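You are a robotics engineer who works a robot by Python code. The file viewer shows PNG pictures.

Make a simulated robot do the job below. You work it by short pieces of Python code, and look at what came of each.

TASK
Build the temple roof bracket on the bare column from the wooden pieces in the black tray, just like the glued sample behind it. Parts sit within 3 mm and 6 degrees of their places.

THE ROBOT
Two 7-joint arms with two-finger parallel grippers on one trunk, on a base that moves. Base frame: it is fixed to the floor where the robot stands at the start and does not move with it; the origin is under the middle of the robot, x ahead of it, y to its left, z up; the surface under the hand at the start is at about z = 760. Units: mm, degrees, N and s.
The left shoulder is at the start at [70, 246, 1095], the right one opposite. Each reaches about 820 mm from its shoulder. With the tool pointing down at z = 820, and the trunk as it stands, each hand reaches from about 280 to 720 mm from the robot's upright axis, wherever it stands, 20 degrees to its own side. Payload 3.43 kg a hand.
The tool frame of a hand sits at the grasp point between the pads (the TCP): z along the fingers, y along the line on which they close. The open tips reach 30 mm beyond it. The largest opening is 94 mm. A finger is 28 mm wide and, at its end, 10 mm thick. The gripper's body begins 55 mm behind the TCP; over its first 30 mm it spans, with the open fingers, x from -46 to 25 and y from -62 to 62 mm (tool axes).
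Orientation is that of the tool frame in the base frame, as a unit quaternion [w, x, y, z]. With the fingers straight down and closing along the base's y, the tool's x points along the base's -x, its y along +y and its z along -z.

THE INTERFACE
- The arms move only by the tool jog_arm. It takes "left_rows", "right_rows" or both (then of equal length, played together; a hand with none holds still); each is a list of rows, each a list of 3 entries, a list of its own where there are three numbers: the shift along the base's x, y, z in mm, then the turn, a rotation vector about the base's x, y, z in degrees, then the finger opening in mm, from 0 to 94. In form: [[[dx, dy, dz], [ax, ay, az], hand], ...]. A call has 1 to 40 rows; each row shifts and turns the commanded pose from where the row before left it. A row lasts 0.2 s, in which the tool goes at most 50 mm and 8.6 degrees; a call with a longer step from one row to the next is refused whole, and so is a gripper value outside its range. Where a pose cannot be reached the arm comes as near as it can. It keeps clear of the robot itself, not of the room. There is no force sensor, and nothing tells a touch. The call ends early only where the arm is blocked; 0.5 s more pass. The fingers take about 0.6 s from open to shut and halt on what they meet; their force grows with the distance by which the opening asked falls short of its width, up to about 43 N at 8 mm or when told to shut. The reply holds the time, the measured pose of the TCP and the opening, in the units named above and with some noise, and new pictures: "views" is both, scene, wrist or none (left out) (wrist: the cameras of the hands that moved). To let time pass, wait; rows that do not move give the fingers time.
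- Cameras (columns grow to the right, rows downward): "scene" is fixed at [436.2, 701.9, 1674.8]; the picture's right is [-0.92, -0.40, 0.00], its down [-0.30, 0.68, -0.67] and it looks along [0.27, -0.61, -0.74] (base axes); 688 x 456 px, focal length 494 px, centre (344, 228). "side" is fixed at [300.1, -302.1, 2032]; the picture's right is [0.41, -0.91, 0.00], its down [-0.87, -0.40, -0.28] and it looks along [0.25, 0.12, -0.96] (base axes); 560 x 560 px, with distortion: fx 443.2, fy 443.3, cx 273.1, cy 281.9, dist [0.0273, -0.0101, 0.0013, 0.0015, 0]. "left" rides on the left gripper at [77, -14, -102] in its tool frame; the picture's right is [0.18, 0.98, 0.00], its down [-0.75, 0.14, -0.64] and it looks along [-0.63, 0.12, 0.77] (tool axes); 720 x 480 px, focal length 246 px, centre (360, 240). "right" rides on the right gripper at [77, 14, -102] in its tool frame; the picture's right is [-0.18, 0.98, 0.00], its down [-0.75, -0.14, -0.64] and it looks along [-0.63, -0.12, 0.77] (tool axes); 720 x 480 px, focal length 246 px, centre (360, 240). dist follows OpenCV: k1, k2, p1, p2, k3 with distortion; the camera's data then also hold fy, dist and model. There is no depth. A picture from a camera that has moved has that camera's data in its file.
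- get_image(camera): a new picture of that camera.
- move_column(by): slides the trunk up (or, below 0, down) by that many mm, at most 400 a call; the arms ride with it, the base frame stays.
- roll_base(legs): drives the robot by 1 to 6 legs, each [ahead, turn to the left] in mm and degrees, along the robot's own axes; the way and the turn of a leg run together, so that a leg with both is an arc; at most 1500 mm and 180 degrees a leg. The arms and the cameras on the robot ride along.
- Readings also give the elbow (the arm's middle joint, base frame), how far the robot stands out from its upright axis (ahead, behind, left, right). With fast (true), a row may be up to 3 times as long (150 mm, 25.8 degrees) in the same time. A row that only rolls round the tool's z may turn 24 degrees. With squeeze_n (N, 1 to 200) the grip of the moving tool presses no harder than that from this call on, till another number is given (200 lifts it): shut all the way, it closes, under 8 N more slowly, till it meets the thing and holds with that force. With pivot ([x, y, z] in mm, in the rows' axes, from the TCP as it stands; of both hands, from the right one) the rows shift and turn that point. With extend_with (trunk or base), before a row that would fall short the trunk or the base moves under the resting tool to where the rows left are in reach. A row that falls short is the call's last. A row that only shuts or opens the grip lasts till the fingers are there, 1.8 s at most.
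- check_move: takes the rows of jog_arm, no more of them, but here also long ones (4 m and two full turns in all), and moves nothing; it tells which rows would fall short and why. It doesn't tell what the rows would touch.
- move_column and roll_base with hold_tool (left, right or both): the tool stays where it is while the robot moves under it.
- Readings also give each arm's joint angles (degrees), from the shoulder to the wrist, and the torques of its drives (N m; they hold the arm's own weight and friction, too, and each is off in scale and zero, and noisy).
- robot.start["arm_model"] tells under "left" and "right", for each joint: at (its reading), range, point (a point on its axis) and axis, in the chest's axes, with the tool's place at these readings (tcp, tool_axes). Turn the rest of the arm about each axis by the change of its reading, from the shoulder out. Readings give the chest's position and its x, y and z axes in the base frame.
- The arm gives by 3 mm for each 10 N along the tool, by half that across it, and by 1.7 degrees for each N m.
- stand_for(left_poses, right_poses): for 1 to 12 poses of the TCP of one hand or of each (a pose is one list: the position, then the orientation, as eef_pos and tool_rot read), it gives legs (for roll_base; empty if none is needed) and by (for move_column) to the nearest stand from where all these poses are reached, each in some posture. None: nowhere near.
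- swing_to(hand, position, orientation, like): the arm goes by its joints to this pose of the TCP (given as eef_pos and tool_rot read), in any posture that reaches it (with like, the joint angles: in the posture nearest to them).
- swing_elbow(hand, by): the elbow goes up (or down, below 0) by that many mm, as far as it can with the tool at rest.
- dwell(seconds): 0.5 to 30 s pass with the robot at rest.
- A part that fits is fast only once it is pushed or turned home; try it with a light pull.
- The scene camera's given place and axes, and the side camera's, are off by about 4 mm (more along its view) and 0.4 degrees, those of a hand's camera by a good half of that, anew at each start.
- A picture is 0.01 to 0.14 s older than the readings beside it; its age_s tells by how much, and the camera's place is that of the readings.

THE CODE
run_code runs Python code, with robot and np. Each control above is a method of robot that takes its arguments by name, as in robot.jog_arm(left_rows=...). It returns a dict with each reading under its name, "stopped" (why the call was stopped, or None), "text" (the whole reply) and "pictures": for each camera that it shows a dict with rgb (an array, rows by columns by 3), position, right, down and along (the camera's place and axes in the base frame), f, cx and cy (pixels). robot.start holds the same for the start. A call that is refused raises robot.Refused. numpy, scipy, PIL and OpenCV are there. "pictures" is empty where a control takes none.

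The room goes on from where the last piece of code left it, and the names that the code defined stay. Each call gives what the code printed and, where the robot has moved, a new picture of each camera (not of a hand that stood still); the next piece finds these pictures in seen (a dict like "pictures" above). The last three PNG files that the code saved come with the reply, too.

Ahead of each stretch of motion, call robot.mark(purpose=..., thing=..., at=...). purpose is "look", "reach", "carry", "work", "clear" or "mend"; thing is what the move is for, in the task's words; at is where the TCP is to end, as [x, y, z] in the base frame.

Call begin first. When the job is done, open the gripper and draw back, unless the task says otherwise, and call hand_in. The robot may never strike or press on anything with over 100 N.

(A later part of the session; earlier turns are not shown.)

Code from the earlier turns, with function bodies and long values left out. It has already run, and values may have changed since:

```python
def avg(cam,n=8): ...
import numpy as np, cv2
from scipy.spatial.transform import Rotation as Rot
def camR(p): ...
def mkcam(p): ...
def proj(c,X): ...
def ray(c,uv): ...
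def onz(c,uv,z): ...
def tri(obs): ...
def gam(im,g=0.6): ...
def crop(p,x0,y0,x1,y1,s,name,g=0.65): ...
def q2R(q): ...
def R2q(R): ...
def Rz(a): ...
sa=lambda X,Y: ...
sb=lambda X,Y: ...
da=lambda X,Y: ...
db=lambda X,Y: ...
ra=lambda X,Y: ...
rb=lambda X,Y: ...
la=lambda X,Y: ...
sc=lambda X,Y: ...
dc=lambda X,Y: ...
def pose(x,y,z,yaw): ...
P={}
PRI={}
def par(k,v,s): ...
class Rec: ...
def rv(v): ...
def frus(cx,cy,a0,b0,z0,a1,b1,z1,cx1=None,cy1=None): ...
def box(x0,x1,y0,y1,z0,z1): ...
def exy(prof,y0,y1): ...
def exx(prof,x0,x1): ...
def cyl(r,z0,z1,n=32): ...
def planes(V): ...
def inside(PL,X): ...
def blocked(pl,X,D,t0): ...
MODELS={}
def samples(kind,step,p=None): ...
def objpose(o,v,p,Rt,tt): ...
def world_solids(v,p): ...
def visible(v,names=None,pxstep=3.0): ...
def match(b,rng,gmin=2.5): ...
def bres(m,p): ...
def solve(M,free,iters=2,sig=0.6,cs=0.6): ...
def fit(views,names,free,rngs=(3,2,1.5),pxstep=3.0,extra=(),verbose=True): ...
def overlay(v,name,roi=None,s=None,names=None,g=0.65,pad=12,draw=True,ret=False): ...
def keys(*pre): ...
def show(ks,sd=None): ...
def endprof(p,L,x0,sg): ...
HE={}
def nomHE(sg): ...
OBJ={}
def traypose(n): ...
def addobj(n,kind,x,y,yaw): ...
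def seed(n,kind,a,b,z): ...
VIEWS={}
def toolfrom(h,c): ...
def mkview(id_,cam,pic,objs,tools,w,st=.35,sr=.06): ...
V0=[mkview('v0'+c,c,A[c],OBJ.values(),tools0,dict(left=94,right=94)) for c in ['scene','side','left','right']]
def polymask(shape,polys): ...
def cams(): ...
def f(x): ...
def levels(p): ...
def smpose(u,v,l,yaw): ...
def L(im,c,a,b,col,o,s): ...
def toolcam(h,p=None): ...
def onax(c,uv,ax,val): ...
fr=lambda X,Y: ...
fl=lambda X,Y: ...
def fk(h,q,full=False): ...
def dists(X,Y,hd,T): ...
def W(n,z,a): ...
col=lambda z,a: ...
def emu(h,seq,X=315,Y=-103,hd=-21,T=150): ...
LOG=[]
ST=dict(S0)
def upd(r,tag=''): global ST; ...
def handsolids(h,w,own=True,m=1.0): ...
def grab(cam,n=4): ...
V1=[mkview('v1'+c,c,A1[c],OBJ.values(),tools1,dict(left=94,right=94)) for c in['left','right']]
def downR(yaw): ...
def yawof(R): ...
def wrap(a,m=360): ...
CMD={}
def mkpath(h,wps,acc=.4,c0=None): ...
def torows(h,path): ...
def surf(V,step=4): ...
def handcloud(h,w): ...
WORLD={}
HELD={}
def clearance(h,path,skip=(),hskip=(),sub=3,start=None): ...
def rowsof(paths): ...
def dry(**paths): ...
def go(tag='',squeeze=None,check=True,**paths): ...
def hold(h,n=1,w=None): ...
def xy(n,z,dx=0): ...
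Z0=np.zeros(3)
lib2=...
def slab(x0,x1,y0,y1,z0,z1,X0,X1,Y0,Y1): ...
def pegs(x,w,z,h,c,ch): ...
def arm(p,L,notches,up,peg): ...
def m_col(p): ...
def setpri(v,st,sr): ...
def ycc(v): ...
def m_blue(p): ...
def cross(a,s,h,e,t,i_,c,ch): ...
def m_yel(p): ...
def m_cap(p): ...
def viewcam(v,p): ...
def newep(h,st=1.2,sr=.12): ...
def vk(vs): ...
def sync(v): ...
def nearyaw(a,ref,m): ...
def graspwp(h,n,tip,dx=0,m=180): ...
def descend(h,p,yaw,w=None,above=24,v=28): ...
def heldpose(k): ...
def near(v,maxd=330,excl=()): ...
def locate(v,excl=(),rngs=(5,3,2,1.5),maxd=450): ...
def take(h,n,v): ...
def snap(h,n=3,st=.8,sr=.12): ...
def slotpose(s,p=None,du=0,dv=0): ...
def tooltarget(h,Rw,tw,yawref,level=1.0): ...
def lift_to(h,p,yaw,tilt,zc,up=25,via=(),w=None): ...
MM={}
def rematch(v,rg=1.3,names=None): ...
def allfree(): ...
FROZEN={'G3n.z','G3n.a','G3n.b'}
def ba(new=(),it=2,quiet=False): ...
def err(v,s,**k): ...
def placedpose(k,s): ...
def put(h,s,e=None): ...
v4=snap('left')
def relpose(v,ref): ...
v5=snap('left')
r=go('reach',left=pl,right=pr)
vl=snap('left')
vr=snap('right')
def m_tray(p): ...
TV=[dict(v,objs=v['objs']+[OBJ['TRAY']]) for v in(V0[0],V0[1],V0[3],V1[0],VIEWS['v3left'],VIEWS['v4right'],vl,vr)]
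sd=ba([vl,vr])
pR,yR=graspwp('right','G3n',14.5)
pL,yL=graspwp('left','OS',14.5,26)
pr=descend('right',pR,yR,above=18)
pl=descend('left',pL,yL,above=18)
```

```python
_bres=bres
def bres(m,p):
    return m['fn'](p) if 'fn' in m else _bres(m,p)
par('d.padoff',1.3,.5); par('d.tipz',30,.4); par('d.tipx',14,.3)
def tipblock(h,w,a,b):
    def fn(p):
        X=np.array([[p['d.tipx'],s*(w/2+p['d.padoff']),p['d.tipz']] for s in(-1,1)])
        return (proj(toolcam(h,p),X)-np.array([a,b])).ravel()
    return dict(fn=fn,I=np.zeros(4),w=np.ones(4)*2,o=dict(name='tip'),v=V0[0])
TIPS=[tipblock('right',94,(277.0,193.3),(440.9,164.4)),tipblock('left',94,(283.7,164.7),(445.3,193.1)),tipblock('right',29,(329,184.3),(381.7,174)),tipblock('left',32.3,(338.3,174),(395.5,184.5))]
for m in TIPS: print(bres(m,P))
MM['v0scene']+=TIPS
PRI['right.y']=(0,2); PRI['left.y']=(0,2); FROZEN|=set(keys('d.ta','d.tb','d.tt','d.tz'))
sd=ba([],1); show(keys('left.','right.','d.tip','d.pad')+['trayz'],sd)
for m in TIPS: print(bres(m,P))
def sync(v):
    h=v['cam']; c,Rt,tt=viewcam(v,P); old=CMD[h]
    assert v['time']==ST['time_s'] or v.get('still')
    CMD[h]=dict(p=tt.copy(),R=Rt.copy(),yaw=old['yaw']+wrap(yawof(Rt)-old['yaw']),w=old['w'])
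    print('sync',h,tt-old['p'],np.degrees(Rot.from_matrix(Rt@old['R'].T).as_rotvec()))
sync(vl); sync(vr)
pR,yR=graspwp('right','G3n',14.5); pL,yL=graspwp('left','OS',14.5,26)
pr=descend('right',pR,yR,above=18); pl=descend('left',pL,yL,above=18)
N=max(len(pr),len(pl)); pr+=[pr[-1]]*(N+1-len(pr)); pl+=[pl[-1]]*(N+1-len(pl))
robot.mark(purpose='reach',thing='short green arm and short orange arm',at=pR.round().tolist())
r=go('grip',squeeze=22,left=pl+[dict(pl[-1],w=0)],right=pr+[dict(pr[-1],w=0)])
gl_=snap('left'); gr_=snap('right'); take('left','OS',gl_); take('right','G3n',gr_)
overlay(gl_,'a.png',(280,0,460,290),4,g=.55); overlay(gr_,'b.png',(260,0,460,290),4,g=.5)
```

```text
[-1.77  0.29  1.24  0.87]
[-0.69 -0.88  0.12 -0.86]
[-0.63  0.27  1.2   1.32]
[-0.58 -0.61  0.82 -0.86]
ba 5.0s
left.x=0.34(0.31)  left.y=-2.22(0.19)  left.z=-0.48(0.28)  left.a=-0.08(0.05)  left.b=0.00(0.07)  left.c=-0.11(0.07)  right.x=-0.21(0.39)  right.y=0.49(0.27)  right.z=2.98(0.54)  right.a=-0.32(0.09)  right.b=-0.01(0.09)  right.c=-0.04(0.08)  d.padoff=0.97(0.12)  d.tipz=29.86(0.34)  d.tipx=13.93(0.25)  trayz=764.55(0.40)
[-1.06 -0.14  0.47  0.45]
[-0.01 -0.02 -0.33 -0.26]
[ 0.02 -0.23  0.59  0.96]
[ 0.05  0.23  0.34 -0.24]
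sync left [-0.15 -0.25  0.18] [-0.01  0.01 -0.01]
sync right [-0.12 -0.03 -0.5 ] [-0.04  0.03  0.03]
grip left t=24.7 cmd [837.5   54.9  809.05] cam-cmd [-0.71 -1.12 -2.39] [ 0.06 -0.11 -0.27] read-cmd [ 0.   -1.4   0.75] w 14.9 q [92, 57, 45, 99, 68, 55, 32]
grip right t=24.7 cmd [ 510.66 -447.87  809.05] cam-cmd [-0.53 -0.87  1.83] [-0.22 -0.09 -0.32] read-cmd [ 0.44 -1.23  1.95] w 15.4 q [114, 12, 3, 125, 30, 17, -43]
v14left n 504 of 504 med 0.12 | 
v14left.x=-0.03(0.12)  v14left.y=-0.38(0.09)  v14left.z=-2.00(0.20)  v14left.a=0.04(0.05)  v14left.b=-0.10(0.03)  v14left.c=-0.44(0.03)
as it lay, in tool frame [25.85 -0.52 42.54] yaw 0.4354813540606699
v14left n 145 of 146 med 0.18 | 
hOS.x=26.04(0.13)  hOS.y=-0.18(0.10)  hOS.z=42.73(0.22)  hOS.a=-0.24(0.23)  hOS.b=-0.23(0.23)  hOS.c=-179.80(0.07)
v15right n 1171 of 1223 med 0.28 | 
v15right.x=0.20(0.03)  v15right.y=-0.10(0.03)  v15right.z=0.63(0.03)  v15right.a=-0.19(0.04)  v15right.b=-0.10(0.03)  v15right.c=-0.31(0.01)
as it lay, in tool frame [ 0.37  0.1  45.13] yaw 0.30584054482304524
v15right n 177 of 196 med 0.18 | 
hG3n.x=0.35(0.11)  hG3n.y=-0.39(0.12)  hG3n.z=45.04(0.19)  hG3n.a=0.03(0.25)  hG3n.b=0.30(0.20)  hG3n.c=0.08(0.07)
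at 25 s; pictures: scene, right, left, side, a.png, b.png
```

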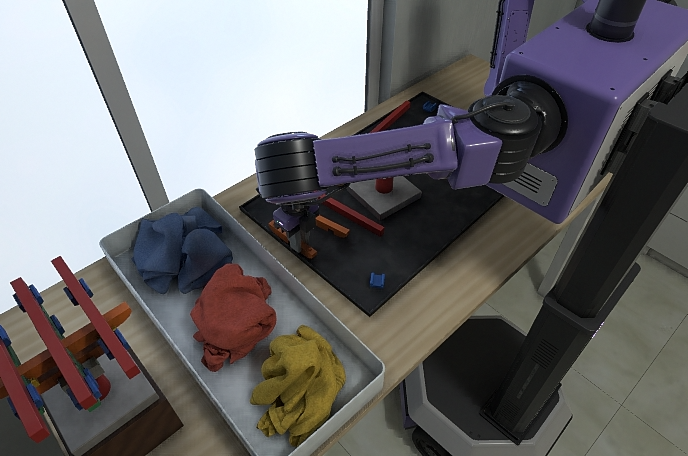

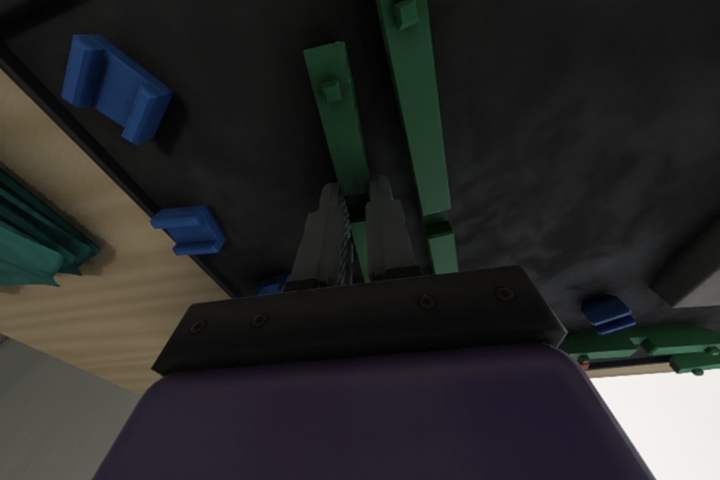

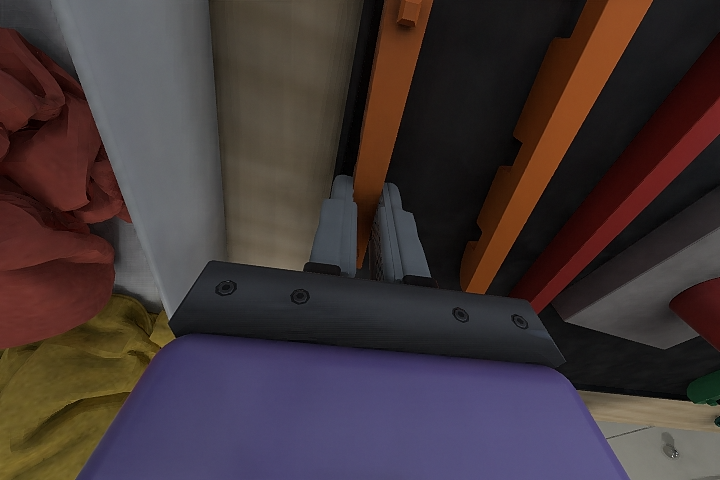

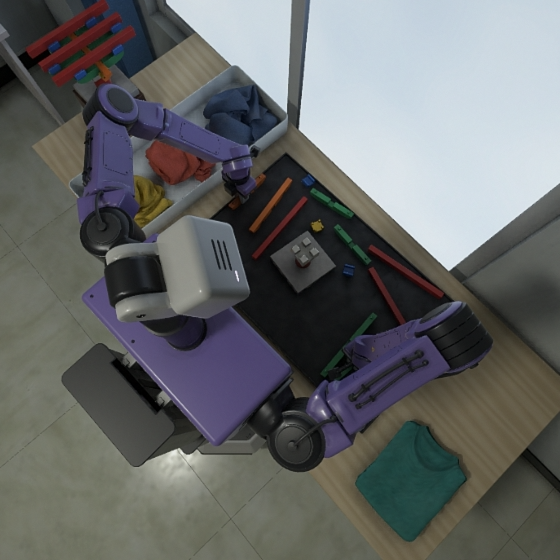

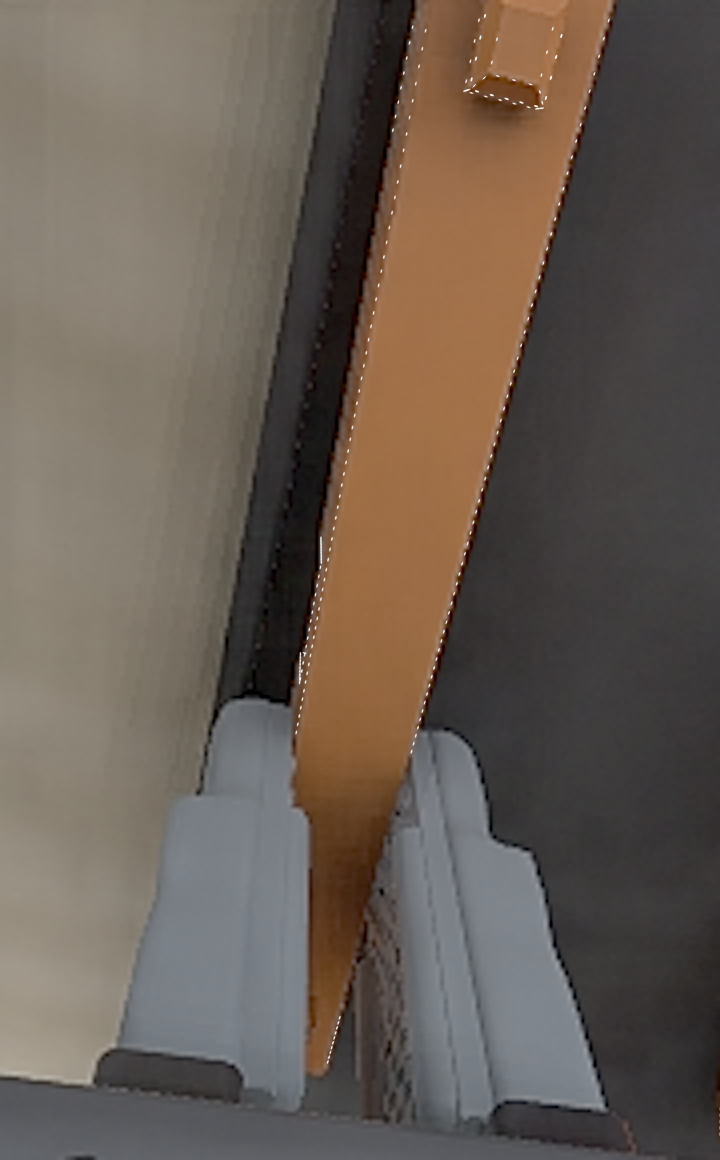

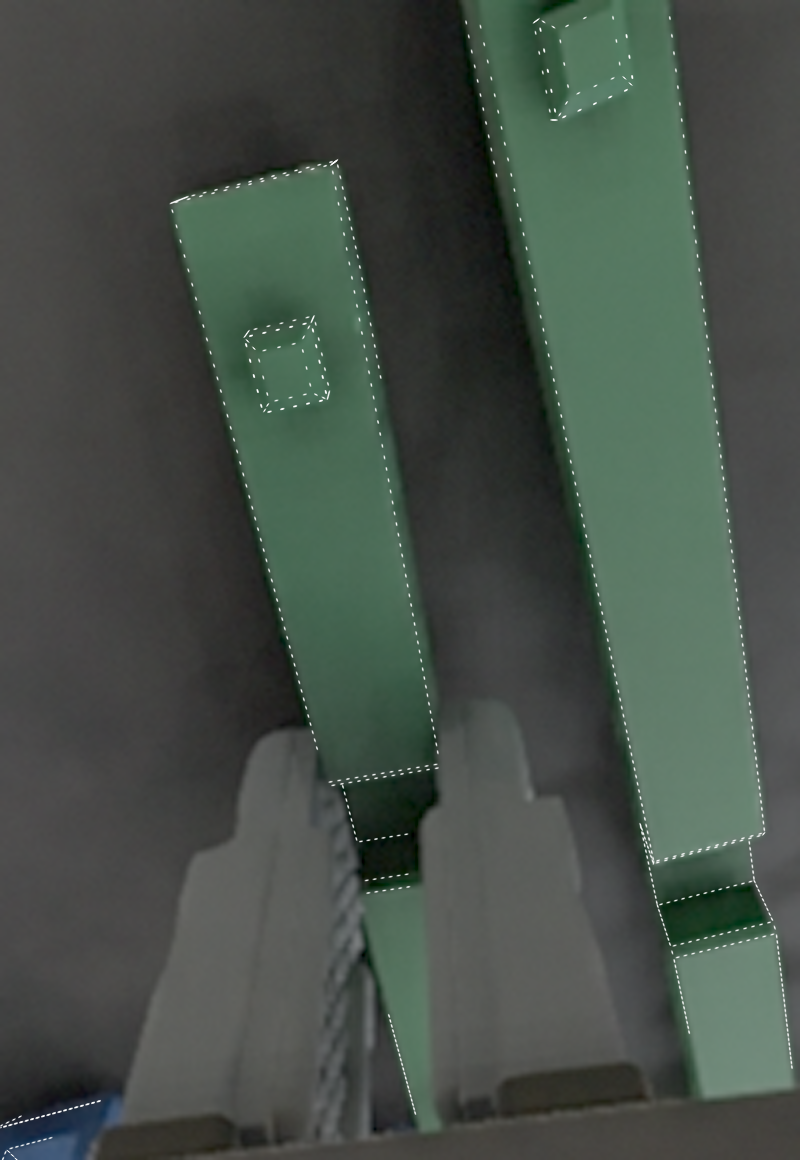

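```python
sd=ba([gl_,gr_],quiet=True); show(keys('hOS.','hG3n.'),sd)
sync(gl_); sync(gr_); gl_['still']=True
p,yaw,tilt=tooltarget('right',*slotpose('g1'),60); print(p,yaw,tilt)
c=CMD['right']
pa=mkpath('right',[dict(p=c['p']+[0,0,55],r=25,v=30),dict(p=[630,-330,960],yaw=22,r=90),dict(p=p+[0,0,50],yaw=yaw,tilt=tilt,r=15),dict(p=p+[0,0,30],v=15)])
print(len(pa),clearance('right',pa))
robot.mark(purpose='carry',thing='short green arm into the cap block',at=p.round().tolist())
r=go('carry',right=pa)
v=snap('right'); locate(v); sd=ba([v]); show(keys('hG3n.','@cap.'),sd); err(v,'g1')
overlay(v,'a.png',(220,0,520,290),4,g=.55)
```

```text
hOS.x=25.98(0.29)  hOS.y=-0.07(0.14)  hOS.z=42.67(0.23)  hOS.a=-0.19(0.23)  hOS.b=-0.19(0.23)  hOS.c=-179.84(0.10)  hG3n.x=0.23(0.30)  hG3n.y=-0.31(0.15)  hG3n.z=45.01(0.23)  hG3n.a=0.05(0.25)  hG3n.b=0.31(0.21)  hG3n.c=-0.00(0.11)
sync left [-0.07 -0.15 -1.71] [ 0.04 -0.1  -0.34]
sync right [ 0.14 -0.14  0.78] [-0.11 -0.06 -0.21]
[ 720.55 -201.79  913.78] 60.1979524664286 [ 0.24 -0.2   0.  ]
15 [(9.3, 0, 'part', 'B5'), (11.7, 0, 'part', 'GL'), (13.1, 0, 'hand', 'GL'), (17.9, 14, 'part', '@cap')]
carry right t=29.4 cmd [ 720.55 -201.79  943.78] cam-cmd [-3.15  2.1   0.4 ] [ 0.06 -0.09  0.03] read-cmd [-2.55  0.39  1.12] w 15.4 q [120, -10, 43, 94, -38, -50, 6]
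v16right n 1269 of 1363 med 0.29 | 
v16right.x=-1.87(0.09)  v16right.y=1.67(0.09)  v16right.z=0.02(0.10)  v16right.a=-0.00(0.03)  v16right.b=-0.02(0.03)  v16right.c=0.22(0.02)
v16right OL:21/0.22 R1:44/0.28 G1:142/0.27 G2:194/0.28 R3:58/0.24 B1:132/0.33 B2:46/0.43 B3:163/0.25 Y1:117/0.30 COL:148/0.25 @cap:180/0.22 hG3n:177/0.53
v16right.x=-1.60(0.30)  v16right.y=1.45(0.32)  v16right.z=0.07(0.33)  v16right.a=0.01(0.07)  v16right.b=-0.00(0.07)  v16right.c=0.15(0.06)
ba 9.7s
@cap.x=-0.14(0.10)  @cap.y=0.04(0.09)  @cap.z=-0.03(0.15)  @cap.a=0.02(0.11)  @cap.b=0.11(0.10)  @cap.c=-0.05(0.07)  hG3n.x=0.13(0.29)  hG3n.y=-0.29(0.14)  hG3n.z=45.05(0.22)  hG3n.a=-0.05(0.20)  hG3n.b=0.27(0.18)  hG3n.c=0.01(0.10)
part - seat (seat frame) [ 0.59  2.37 30.03] rot [-0.1  -0.05  0.16]
at 29 s; pictures: scene, right, side, a.png
```

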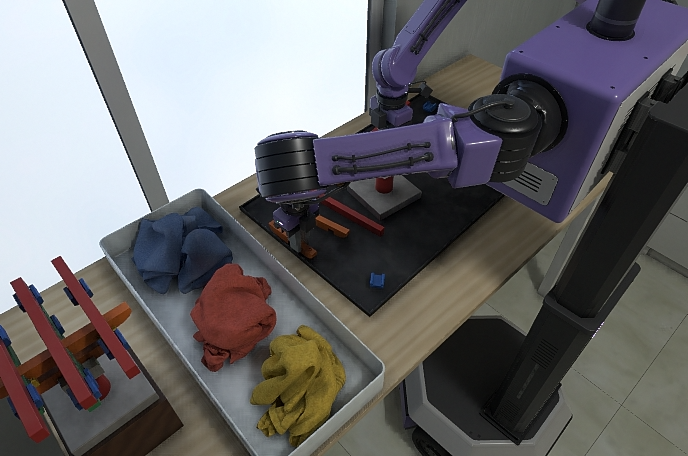

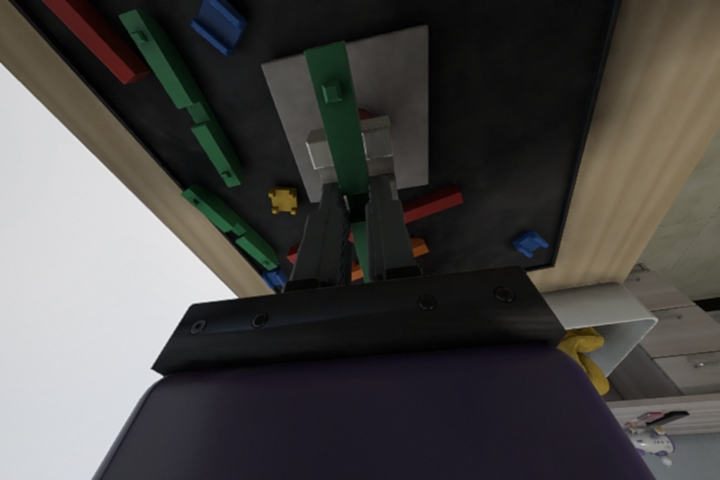

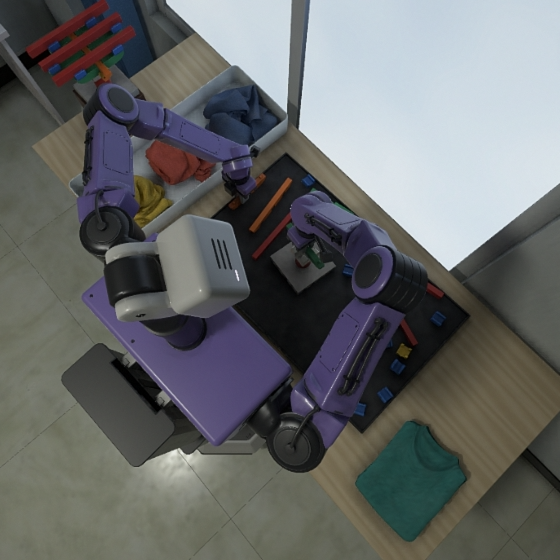

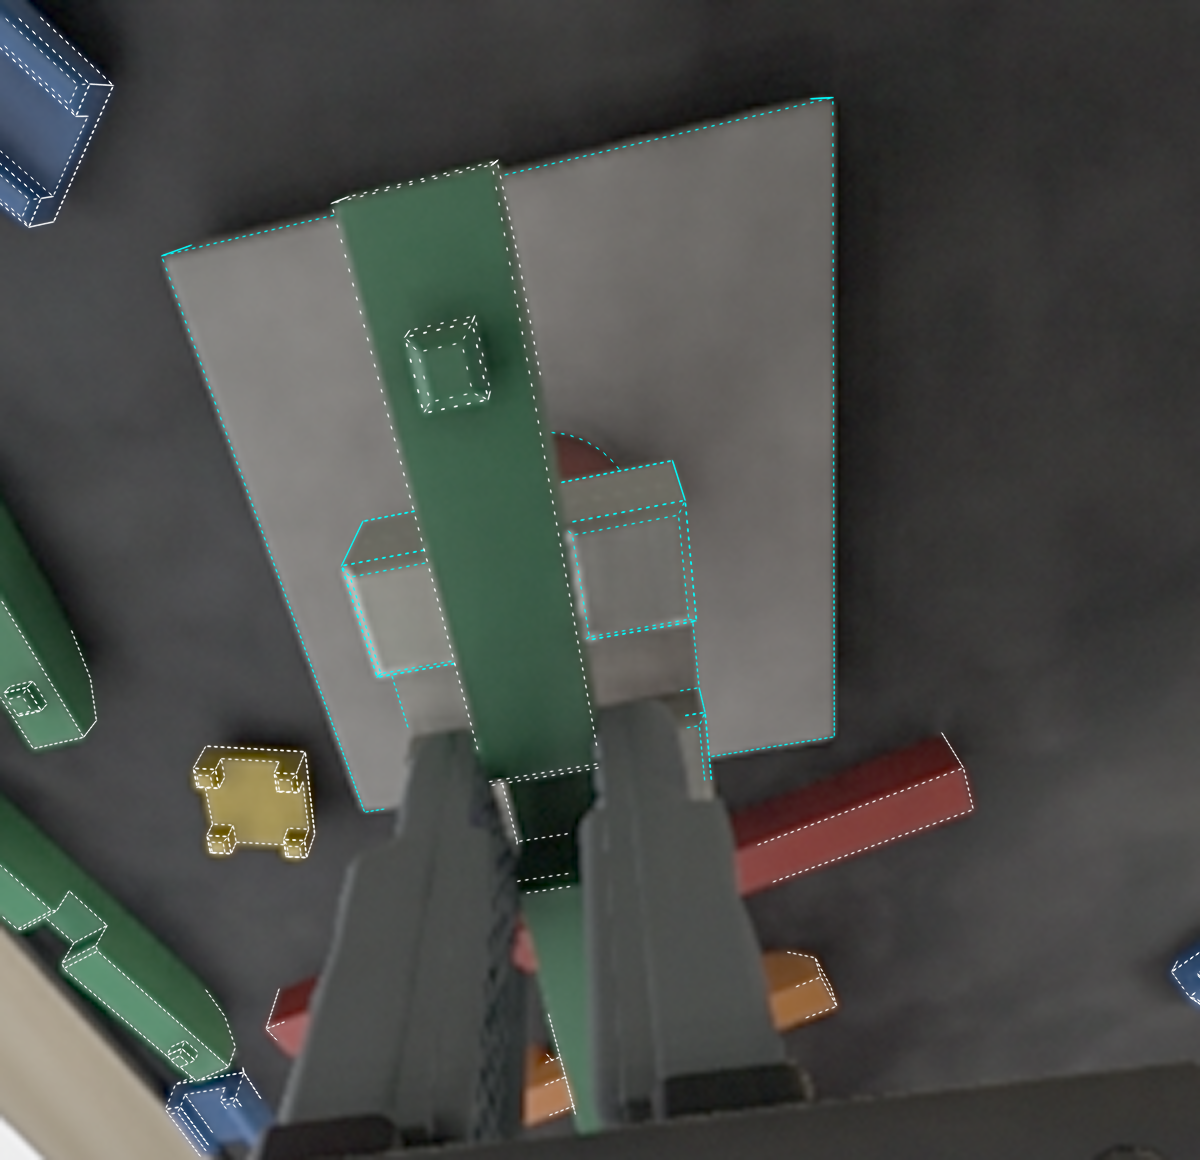

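```python
src=lib2[lib2.index('def samples'):lib2.index('def viewcam')]; exec(src)
src=lib2[lib2.index('def visible'):lib2.index('def match')]
src=src.replace("""        if dep<15: continue
        q=proj(c,t)
        if q[0]<-300 or q[0]>W+300 or q[1]<-300 or q[1]>H+300: continue
""","""        if dep<-60: continue
        dep=max(dep,.6*np.linalg.norm(t-c['t']))
""").replace("if k.sum(): out","if k.sum()>2: out").replace("        X=X@R.T+t; D=D@R.T;","        bot=(X[:,2]<1.0)&(not(o.get('tool') and t[2]>P['trayz']+10)); X=X@R.T+t; D=D@R.T;").replace("fr=fr[k]))","fr=fr[k],bot=bot[k]))")
exec(src)
src=lib2[lib2.index('def match'):lib2.index('def bres')].replace("im=b['v']['im'];","im=ycc(b['v']);")
src=src.replace("    return dict(v=","""    ok&=~b['bot']
    if rng<=2:
        sn=(d*nn[:,None]).sum(2); par_=np.abs(tn@tn.T)>.8
        ok&=~((np.abs(sn-off[:,None])<np.abs(off)[:,None])&(dn>.6)&(dt<2.0)&par_).any(1)
    return dict(v=""")
exec(src)
sd=ba([gr_,v,gl_]); show(keys('hG3n.','@cap.','hOS.'),sd); err(v,'g1')
sync(v)
def lower(h,s,dz,vv=12,acc=.15,lat=None,tag='lower',yawref=None,**k):
    p,yaw,tilt=tooltarget(h,*slotpose(s,**k),CMD[h]['yaw']); c=CMD[h]; z=p[2]+dz; zl=c['p'][2]-(c['p'][2]-z)*.45 if lat is None else c['p'][2]-lat
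    pa=mkpath(h,[dict(p=[p[0],p[1],zl],yaw=yaw,tilt=tilt,r=min(5,(c['p'][2]-zl)*.5),v=vv),dict(p=[p[0],p[1],z],v=vv)],acc=acc)
    return go(tag,**{h:pa})
def look(h,s=None,roi=None,name='a.png',sc=4,full=True,**k):
    v=snap(h); locate(v,rngs=(4,2.5,1.5))
    if HELD.get(h):
        n=HELD[h]['name']; r0=[np.median(np.abs(bres(m,P))) for m in [match(b,3) for b in visible(v,[n])]]; print('held resid',np.round(r0,2))
    sd=ba([v]); 
    if HELD.get(h): show(keys(HELD[h]['name']+'.'))
    if s: v['err']=err(v,s,**k)
    if roi: overlay(v,name,roi,sc,g=.55)
    return v
lower('right','g1',14.5)
v=look('right','g1',(270,0,470,240))
```

```text
v15right G1:44/0.24 G2:100/0.27 GL:205/0.15 B3:135/0.36 B6:15/0.31 B7:239/0.20 B8:354/0.23 COL:37/0.17 hG3n:149/0.16
v15right.x=0.17(0.36)  v15right.y=-0.30(0.35)  v15right.z=0.73(0.32)  v15right.a=-0.12(0.07)  v15right.b=-0.06(0.06)  v15right.c=-0.25(0.06)
v16right OL:18/0.22 R1:44/0.31 G1:127/0.25 G2:185/0.25 R3:57/0.24 B1:104/0.21 B2:38/0.37 B3:143/0.22 Y1:95/0.23 COL:126/0.20 @cap:168/0.24 hG3n:175/0.42
v16right.x=-1.61(0.30)  v16right.y=1.34(0.33)  v16right.z=0.15(0.33)  v16right.a=0.01(0.07)  v16right.b=0.01(0.07)  v16right.c=0.16(0.06)
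v14left OL:246/0.09 R1:130/0.14 GL:28/0.14 COL:126/0.09 hOS:127/0.14
v14left.x=0.15(0.42)  v14left.y=-0.25(0.36)  v14left.z=-1.76(0.32)  v14left.a=0.05(0.06)  v14left.b=-0.11(0.06)  v14left.c=-0.35(0.05)
ba 14.1s
@cap.x=-0.21(0.10)  @cap.y=0.03(0.09)  @cap.z=-0.05(0.15)  @cap.a=0.01(0.11)  @cap.b=0.10(0.10)  @cap.c=-0.04(0.07)  hOS.x=26.01(0.29)  hOS.y=-0.09(0.14)  hOS.z=42.67(0.23)  hOS.a=-0.19(0.23)  hOS.b=-0.19(0.23)  hOS.c=-179.84(0.10)  hG3n.x=0.15(0.29)  hG3n.y=-0.35(0.13)  hG3n.z=45.06(0.22)  hG3n.a=-0.14(0.18)  hG3n.b=0.30(0.18)  hG3n.c=-0.01(0.10)
part - seat (seat frame) [ 0.44  2.26 30.08] rot [-0.18 -0.02  0.15]
sync right [-1.61  1.34  0.15] [0.01 0.01 0.16]
lower right t=30.8 cmd [ 720.81 -202.01  928.35] cam-cmd [ 0.58 -0.94 -1.76] [-0.06 -0.21  0.03] read-cmd [ 2.89 -1.29 -0.75] w 15.4 q [117, -11, 42, 92, -39, -49, 5]
v17right n 1161 of 1544 med 0.22 | 
v17right.x=1.88(0.07)  v17right.y=-0.71(0.07)  v17right.z=-1.14(0.09)  v17right.a=-0.14(0.02)  v17right.b=-0.19(0.03)  v17right.c=0.10(0.02)
held resid [0.49]
v17right OL:21/0.24 R1:45/0.27 G1:136/0.21 G2:192/0.25 R3:56/0.23 B1:111/0.21 B2:24/0.34 B3:155/0.19 Y1:99/0.26 COL:127/0.14 @cap:208/0.17 hG3n:173/0.31
v17right.x=1.70(0.27)  v17right.y=-0.70(0.30)  v17right.z=-0.97(0.30)  v17right.a=-0.10(0.06)  v17right.b=-0.15(0.06)  v17right.c=0.08(0.05)
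ba 10.8s
hG3n.x=0.14  hG3n.y=-0.39  hG3n.z=45.09  hG3n.a=-0.17  hG3n.b=0.25  hG3n.c=-0.03
part - seat (seat frame) [ 0.27 -2.21 13.41] rot [-0.2  -0.04  0.06]
at 31 s; pictures: scene, right, side, a.png
```

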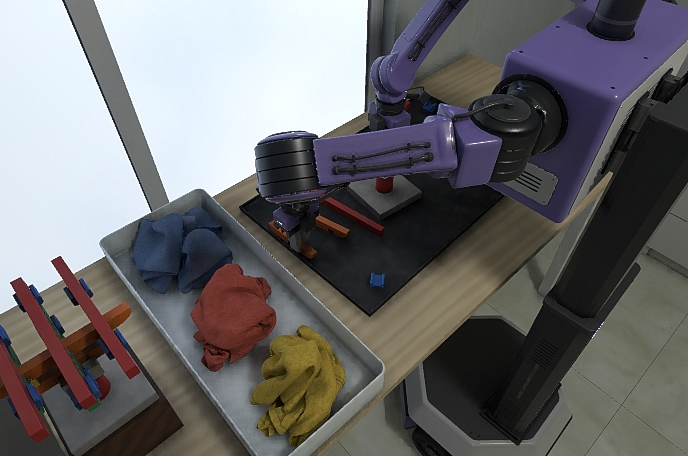

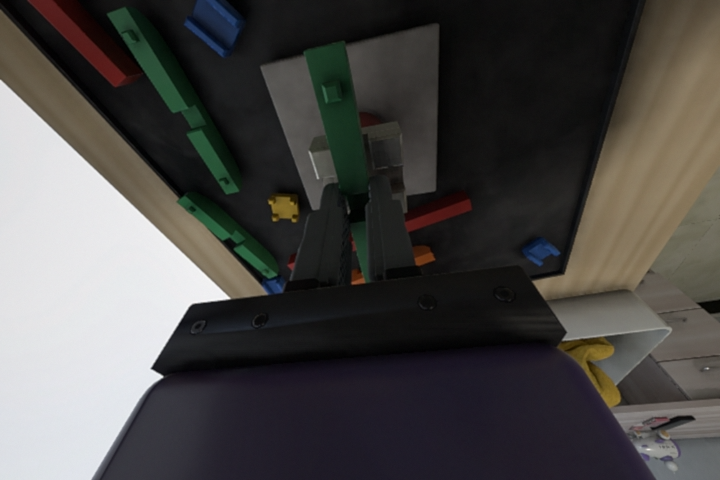

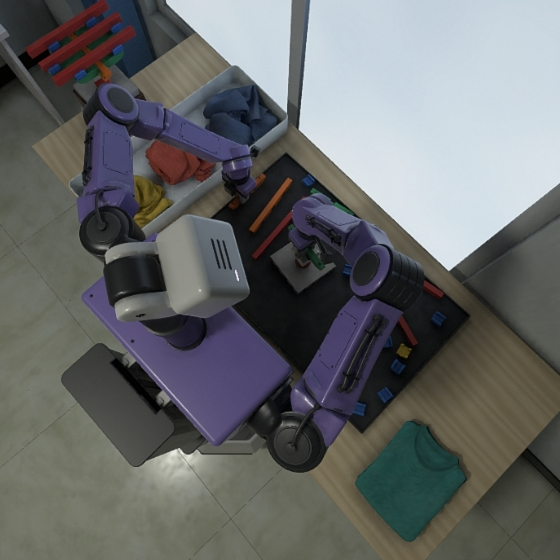

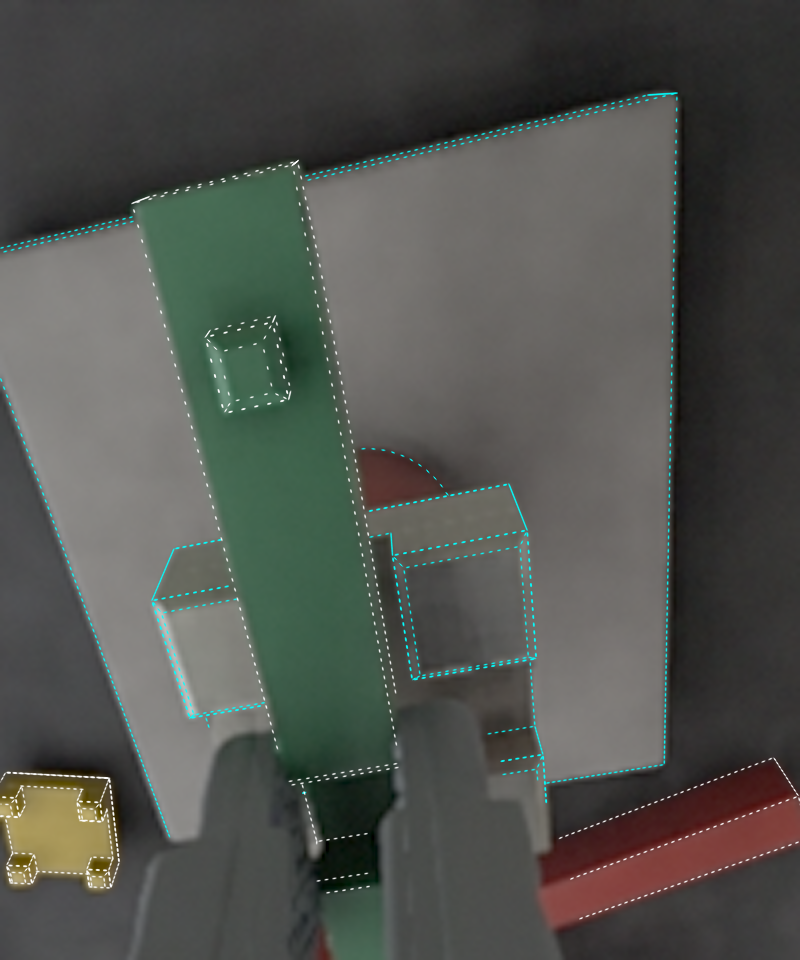

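```python
CUM={'right':np.array([1.32,-0.3,-1.29]),'left':np.array([2.96,-1.56,-1.7])}
HIST={'right':[np.array([2.8,-1.5,-2.2]),np.array([2.95,-1.65,-1.45])],'left':[np.array([3.78,-.19,-2.8]),np.array([2.5,-.95,-1.3]),np.array([3.1,-1.5,-1.45]),np.array([3.0,-1.3,-1.7])]}
CUMR={h:np.zeros(3) for h in HE}; HISTR={h:[] for h in HE}; DEV=[]
def sync(v,rho=.3,short=True):
    h=v['cam']; c,Rt,tt=viewcam(v,P); old=CMD[h]
    assert v['time']==ST['time_s'] or v.get('still')
    obs=CUM[h]+tt-old['p']; obr=CUMR[h]+np.degrees(Rot.from_matrix(old['R'].T@Rt).as_rotvec())
    if not v.get('used'):
        if short: HIST[h].append(obs)
        HISTR[h].append(obr); v['used']=True
    m=np.mean(HIST[h][-8:],0); mr=np.mean(HISTR[h][-5:],0); new=m+rho*(obs-m); nr=mr+rho*(obr-mr)
    R=old['R']@rv(nr-CUMR[h]); CMD[h]=dict(p=old['p']+new-CUM[h],R=R,yaw=old['yaw']+wrap(yawof(R)-old['yaw']),w=old['w'])
    print('sync',h,'settled offset',m,'deviation',obs-m,obr-mr); DEV.append((h,v['id'],obs,obr,short)); CUM[h]=new; CUMR[h]=nr
sync(v,rho=.5)
p,yaw,tilt=tooltarget('right',*slotpose('g1'),60); c=CMD['right']; print(c['p']-p)
pa=mkpath('right',[dict(p=[p[0],p[1],c['p'][2]-.3],yaw=yaw,tilt=tilt,r=.8,v=2),dict(p=p+[0,0,9],v=3),dict(p=p+[0,0,.3],v=4)],acc=.04); print(len(pa))
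r=go('seat',right=pa); print(r['right_joint torques'],LOG[-2][1]['right_joint torques'],r['chest axes'][2])
v=look('right','g1',(270,0,470,240))
```

```text
sync right settled offset [ 2.92 -1.38 -1.97] deviation [ 0.1   0.39 -0.29] [0. 0. 0.]
[ 1.85 -1.01 13.55]
7
seat right t=32.6 cmd [ 720.62 -201.89  914.27] cam-cmd [-0.67  1.8   1.05] [-0.2   0.08 -0.03] read-cmd [ 1.08 -0.51  0.73] w 15.4 q [115, -11, 41, 91, -40, -49, 6]
[12.45, 4.26, 5.11, -3.01, -0.05, -0.01, -0.16] [12.46, 4.97, 5.23, -3.31, 0.07, 0.01, -0.13] [0.0002, 0.0001, 1.0]
v18right n 1151 of 1502 med 0.23 | 
v18right.x=0.33(0.06)  v18right.y=0.60(0.07)  v18right.z=0.64(0.08)  v18right.a=-0.22(0.02)  v18right.b=0.33(0.03)  v18right.c=0.04(0.02)
held resid [0.42]
v18right R1:47/0.28 G1:142/0.25 G2:208/0.24 R3:58/0.23 B1:88/0.23 B2:10/0.18 B3:182/0.23 Y1:99/0.31 COL:134/0.12 @cap:181/0.18 hG3n:183/0.34
v18right.x=0.22(0.26)  v18right.y=0.52(0.28)  v18right.z=0.53(0.28)  v18right.a=-0.16(0.05)  v18right.b=0.24(0.06)  v18right.c=0.03(0.05)
ba 10.6s
hG3n.x=0.10  hG3n.y=-0.43  hG3n.z=45.09  hG3n.a=-0.15  hG3n.b=0.21  hG3n.c=-0.08
part - seat (seat frame) [0.41 0.14 0.86] rot [ 0.15  0.23 -0.01]
at 33 s; pictures: scene, right, side, a.png
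```

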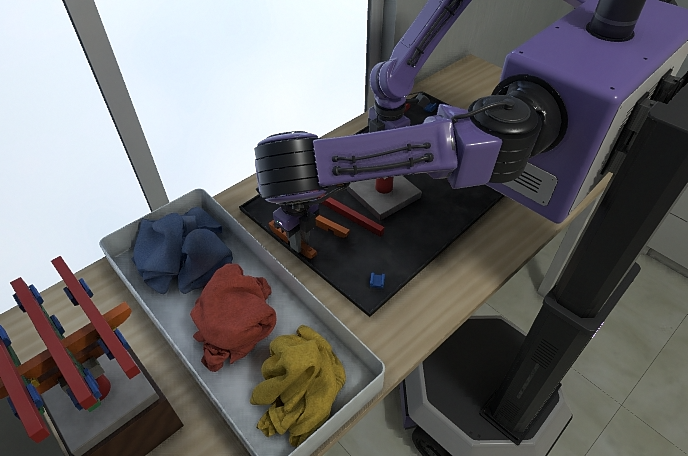

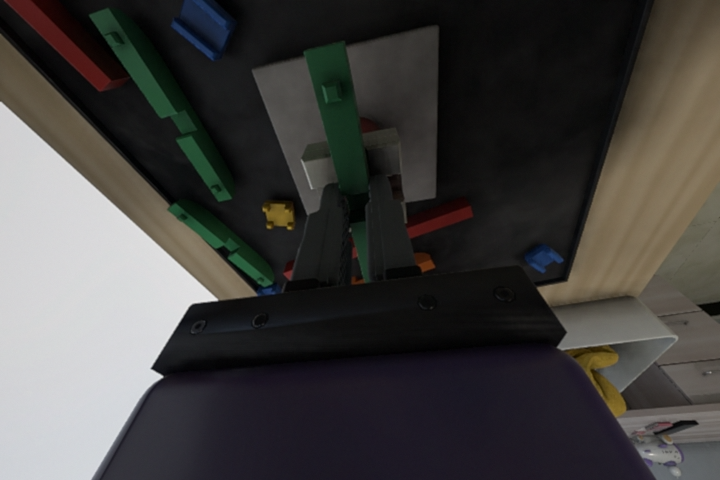

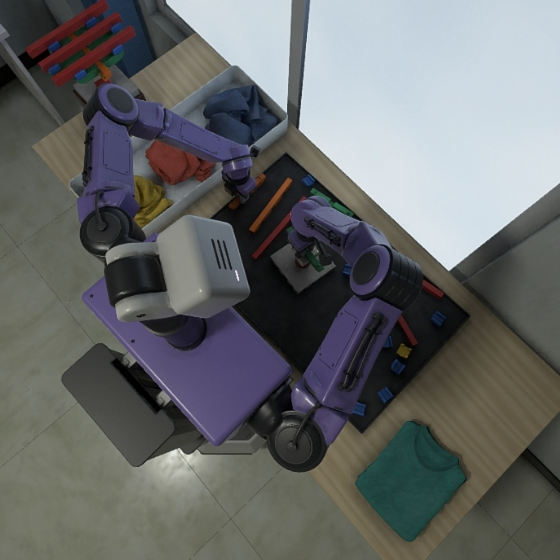

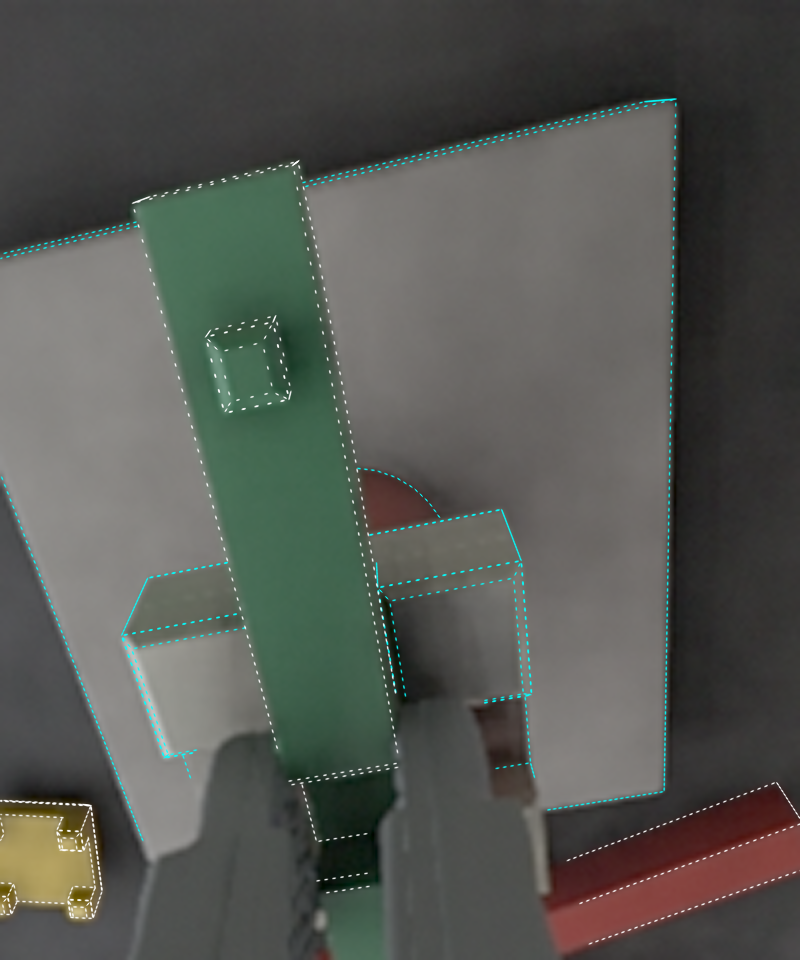

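```python
def release(h,s,v,d=(0,0,0),w=None,roi=None):
    """d: last trim in the seat's frame"""
    Rs,_=slotpose(s); c=CMD[h]; w=HELD[h]['w']+11 if w is None else w; e=v['err']; e=(e[0]+np.array(d),e[1])
    pa=[]
    if np.linalg.norm(d)>0:
        pa=[dict(c,p=c['p']+Rs@np.array(d,float)*f_) for f_ in(.6,1,1)]
        go_=pa[-1]
    else: go_=c
    robot.mark(purpose='clear',thing=NAMES[HELD[h]['kind']],at=go_['p'].round().tolist())
    r=go('open',**{h:pa+[dict(go_,w=w)]})
    k=put(h,s,e); PRI[k+'.z']=(0,.5); PRI[k+'.a']=(0,.4); PRI[k+'.b']=(0,.4)
    v2=snap(h); locate(v2,excl=[k],rngs=(4,2.5,1.5)); fit([v2],[k],keys(k+'.'),rngs=(4,3,2),verbose=False); sd=ba([v2]); show(keys(k+'.'),sd)
    if roi: overlay(v2,'a.png',roi,4,g=.55)
    return v2
NAMES=dict(cap='grey cap block',gs='short green arm',gl='long green arm',os='short orange arm',ol='long orange arm',blue='blue block',yel='yellow block',beam='red beam')
sync(v,.5)
v=release('right','g1',v,(-.5,0,-.7),roi=(270,0,470,280))
```

```text
sync right settled offset [ 2.99 -1.2  -1.87] deviation [0.2  0.54 0.29] [-0.06  0.13 -0.01]
open right t=33.7 cmd [ 720.48 -202.07  913.96] cam-cmd [-0.72  0.25  0.67] [0.24 0.27 0.06] read-cmd [ 0.62 -0.13 -1.06] w 27.2 q [115, -11, 41, 91, -40, -49, 5]
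v19right n 1118 of 1445 med 0.22 | 
v19right.x=0.11(0.06)  v19right.y=0.38(0.06)  v19right.z=-0.74(0.08)  v19right.a=0.38(0.02)  v19right.b=0.30(0.03)  v19right.c=0.05(0.02)
v19right R1:38/0.20 G1:128/0.23 G2:204/0.24 R3:58/0.20 B1:81/0.25 B3:178/0.20 Y1:90/0.32 COL:128/0.13 @cap:212/0.22 @g1:218/0.34
v19right.x=0.04(0.25)  v19right.y=0.39(0.26)  v19right.z=-0.69(0.27)  v19right.a=0.32(0.05)  v19right.b=0.24(0.05)  v19right.c=0.03(0.05)
ba 12.2s
@g1.x=0.04(0.16)  @g1.y=0.49(0.16)  @g1.z=0.06(0.26)  @g1.a=-0.25(0.33)  @g1.b=0.01(0.25)  @g1.c=-0.24(0.08)
at 34 s; pictures: scene, right, side, a.png
```

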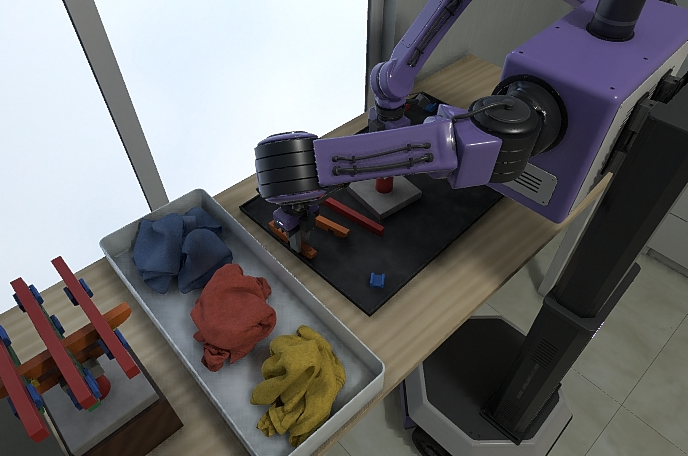

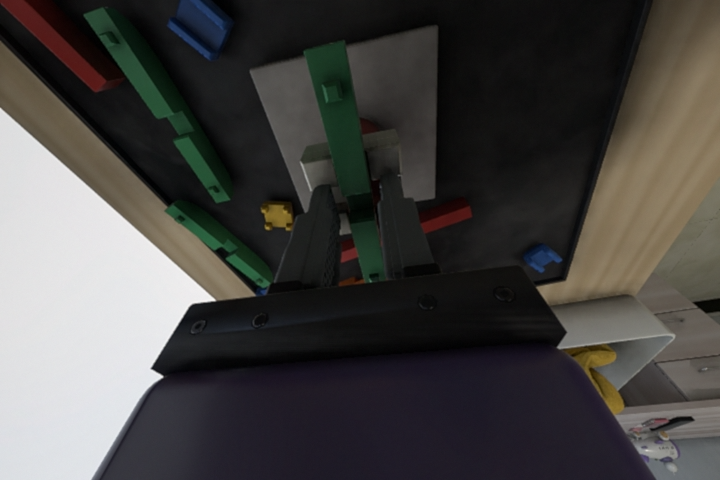

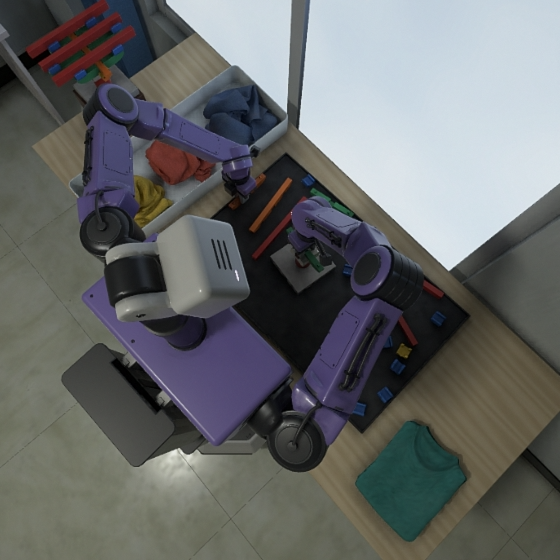

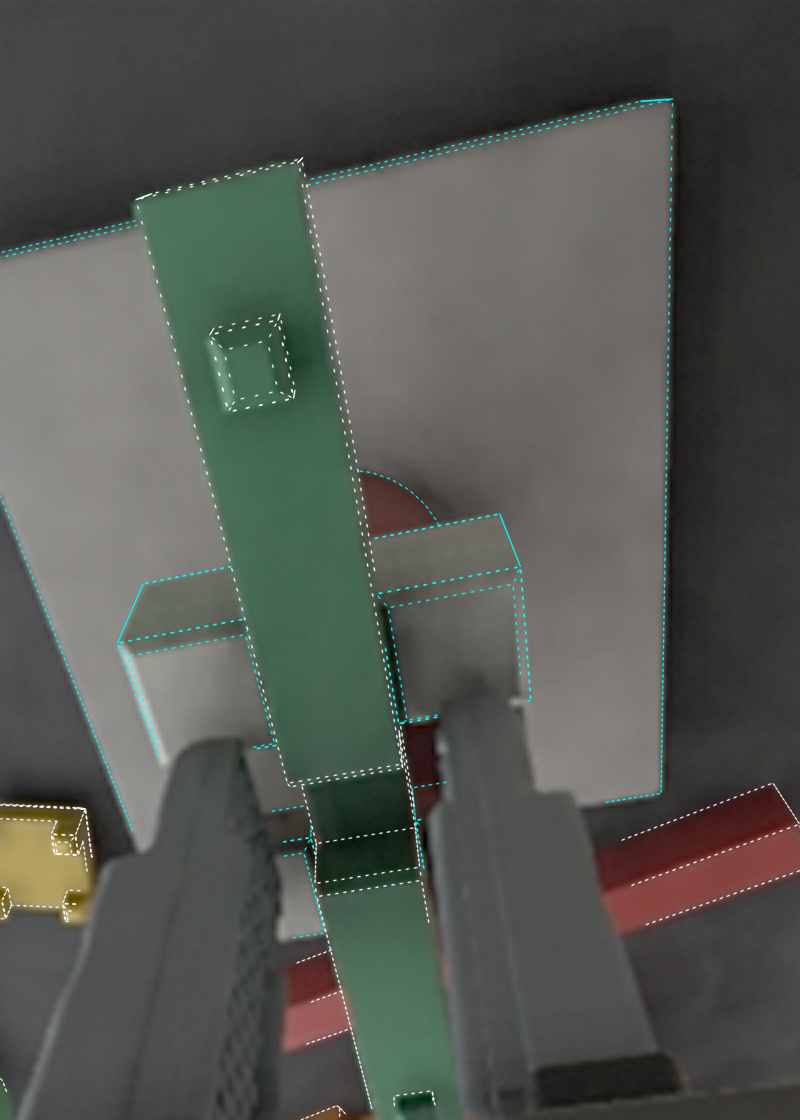

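```python
PRI['@g1.z']=(0,.15);PRI['@g1.a']=(0,.15);PRI['@g1.b']=(0,.15)
sync(v,0)
gl_['used']=True; sync(gl_,0)
def depart(h,p,yaw,w,up=50,via=None,zv=None,fy=.5):
    c=CMD[h]; a=c['p']+[0,0,up]; m=(a+p)/2 if via is None else np.array([via[0],via[1],0.]); m[2]=max(a[2],p[2]+40) if zv is None else zv
    return mkpath(h,[dict(p=a,r=min(22,up*.45),v=30,tilt=Z0),dict(p=m,yaw=c['yaw']+(yaw-c['yaw'])*fy,w=w,r=90),dict(p=p+[0,0,14],yaw=yaw,r=12),dict(p=p,v=14)],acc=.33)
def carry(h,s,yawref,dz,up=55,via=None,over=22,zv=None,fy=.5,side=(0,0),**k):
    p,yaw,tilt=tooltarget(h,*slotpose(s,**k),yawref); c=CMD[h]; a=c['p']+[side[0],side[1],up]; e=p+[0,0,dz+over]
    m=(a+e)/2 if via is None else np.array([via[0],via[1],0.]); m[2]=e[2] if zv is None else zv
    return mkpath(h,[dict(p=a,r=min(25,up*.45),v=30),dict(p=m,yaw=c['yaw']+(yaw-c['yaw'])*fy,r=90),dict(p=e,yaw=yaw,tilt=tilt,r=16),dict(p=p+[0,0,dz],v=12)],acc=.33),p
def gap(pl,pr):
    N=max(len(pl),len(pr)); return [int(np.linalg.norm((pl[min(i,len(pl)-1)]['p']-pr[min(i,len(pr)-1)]['p'])[:2])) for i in range(N)]
CM=CMD['right']; pR=xy('Y2',P['trayz']+35+38); yR=P['Y2.yaw']-90
pr=depart('right',pR,yR,41,up=45)
pl,p=carry('left','o1',150,30,up=60,over=22); pl=hold('left',3)+pl
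print(clearance('left',pl),clearance('right',pr),gap(pl,pr))
robot.mark(purpose='carry',thing='short orange arm across the green arm (left hand); right hand reaches for a yellow block',at=p.round().tolist())
r=go('carry',left=pl,right=pr)
vr=snap('right'); locate(vr,excl=['Y2']); overlay(vr,'b.png',(200,40,520,290),4,g=.55)
v=look('left','o1',(150,0,600,300),sc=3)
```

```text
sync right settled offset [ 3.02 -1.07 -1.98] deviation [ 0.11  0.52 -0.43] [-0.26 -0.06 -0.02]
numpy/_core/fromnumeric.py:3860: RuntimeWarning: Mean of empty slice.
  return _methods._mean(a, axis=axis, dtype=dtype,
numpy/_core/_methods.py:144: RuntimeWarning: invalid value encountered in scalar divide
  ret = ret.dtype.type(ret / rcount)
sync left settled offset [ 3.09 -0.98 -1.81] deviation [-0.07 -0.56  0.05] [nan nan nan]
numpy/linalg/_linalg.py:2431: RuntimeWarning: invalid value encountered in det
  r = _umath_linalg.det(a, signature=signature)
Traceback (most recent call last):
  File "code44", line 16, in <module>
    pl,p=carry('left','o1',150,30,up=60,over=22); pl=hold('left',3)+pl
         ~~~~~^^^^^^^^^^^^^^^^^^^^^^^^^^^^^^^^^^
  File "code44", line 11, in carry
    return mkpath(h,[dict(p=a,r=min(25,up*.45),v=30),dict(p=m,yaw=c['yaw']+(yaw-c['yaw'])*fy,r=90),dict(p=e,yaw=yaw,tilt=tilt,r=16),dict(p=p+[0,0,dz],v=12)],acc=.33),p
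           ~~~~~~^^^^^^^^^^^^^^^^^^^^^^^^^^^^^^^^^^^^^^^^^^^^^^^^^^^^^^^^^^^^^^^^^^^^^^^^^^^^^^^^^^^^^^^^^^^^^^^^^^^^^^^^^^^^^^^^^^^^^^^^^^^^^^^^^^^^^^^^^^^^^^^^^^^^
numpy.linalg.LinAlgError: SVD did not converge
at 34 s; pictures: none, as the robot has not moved
```

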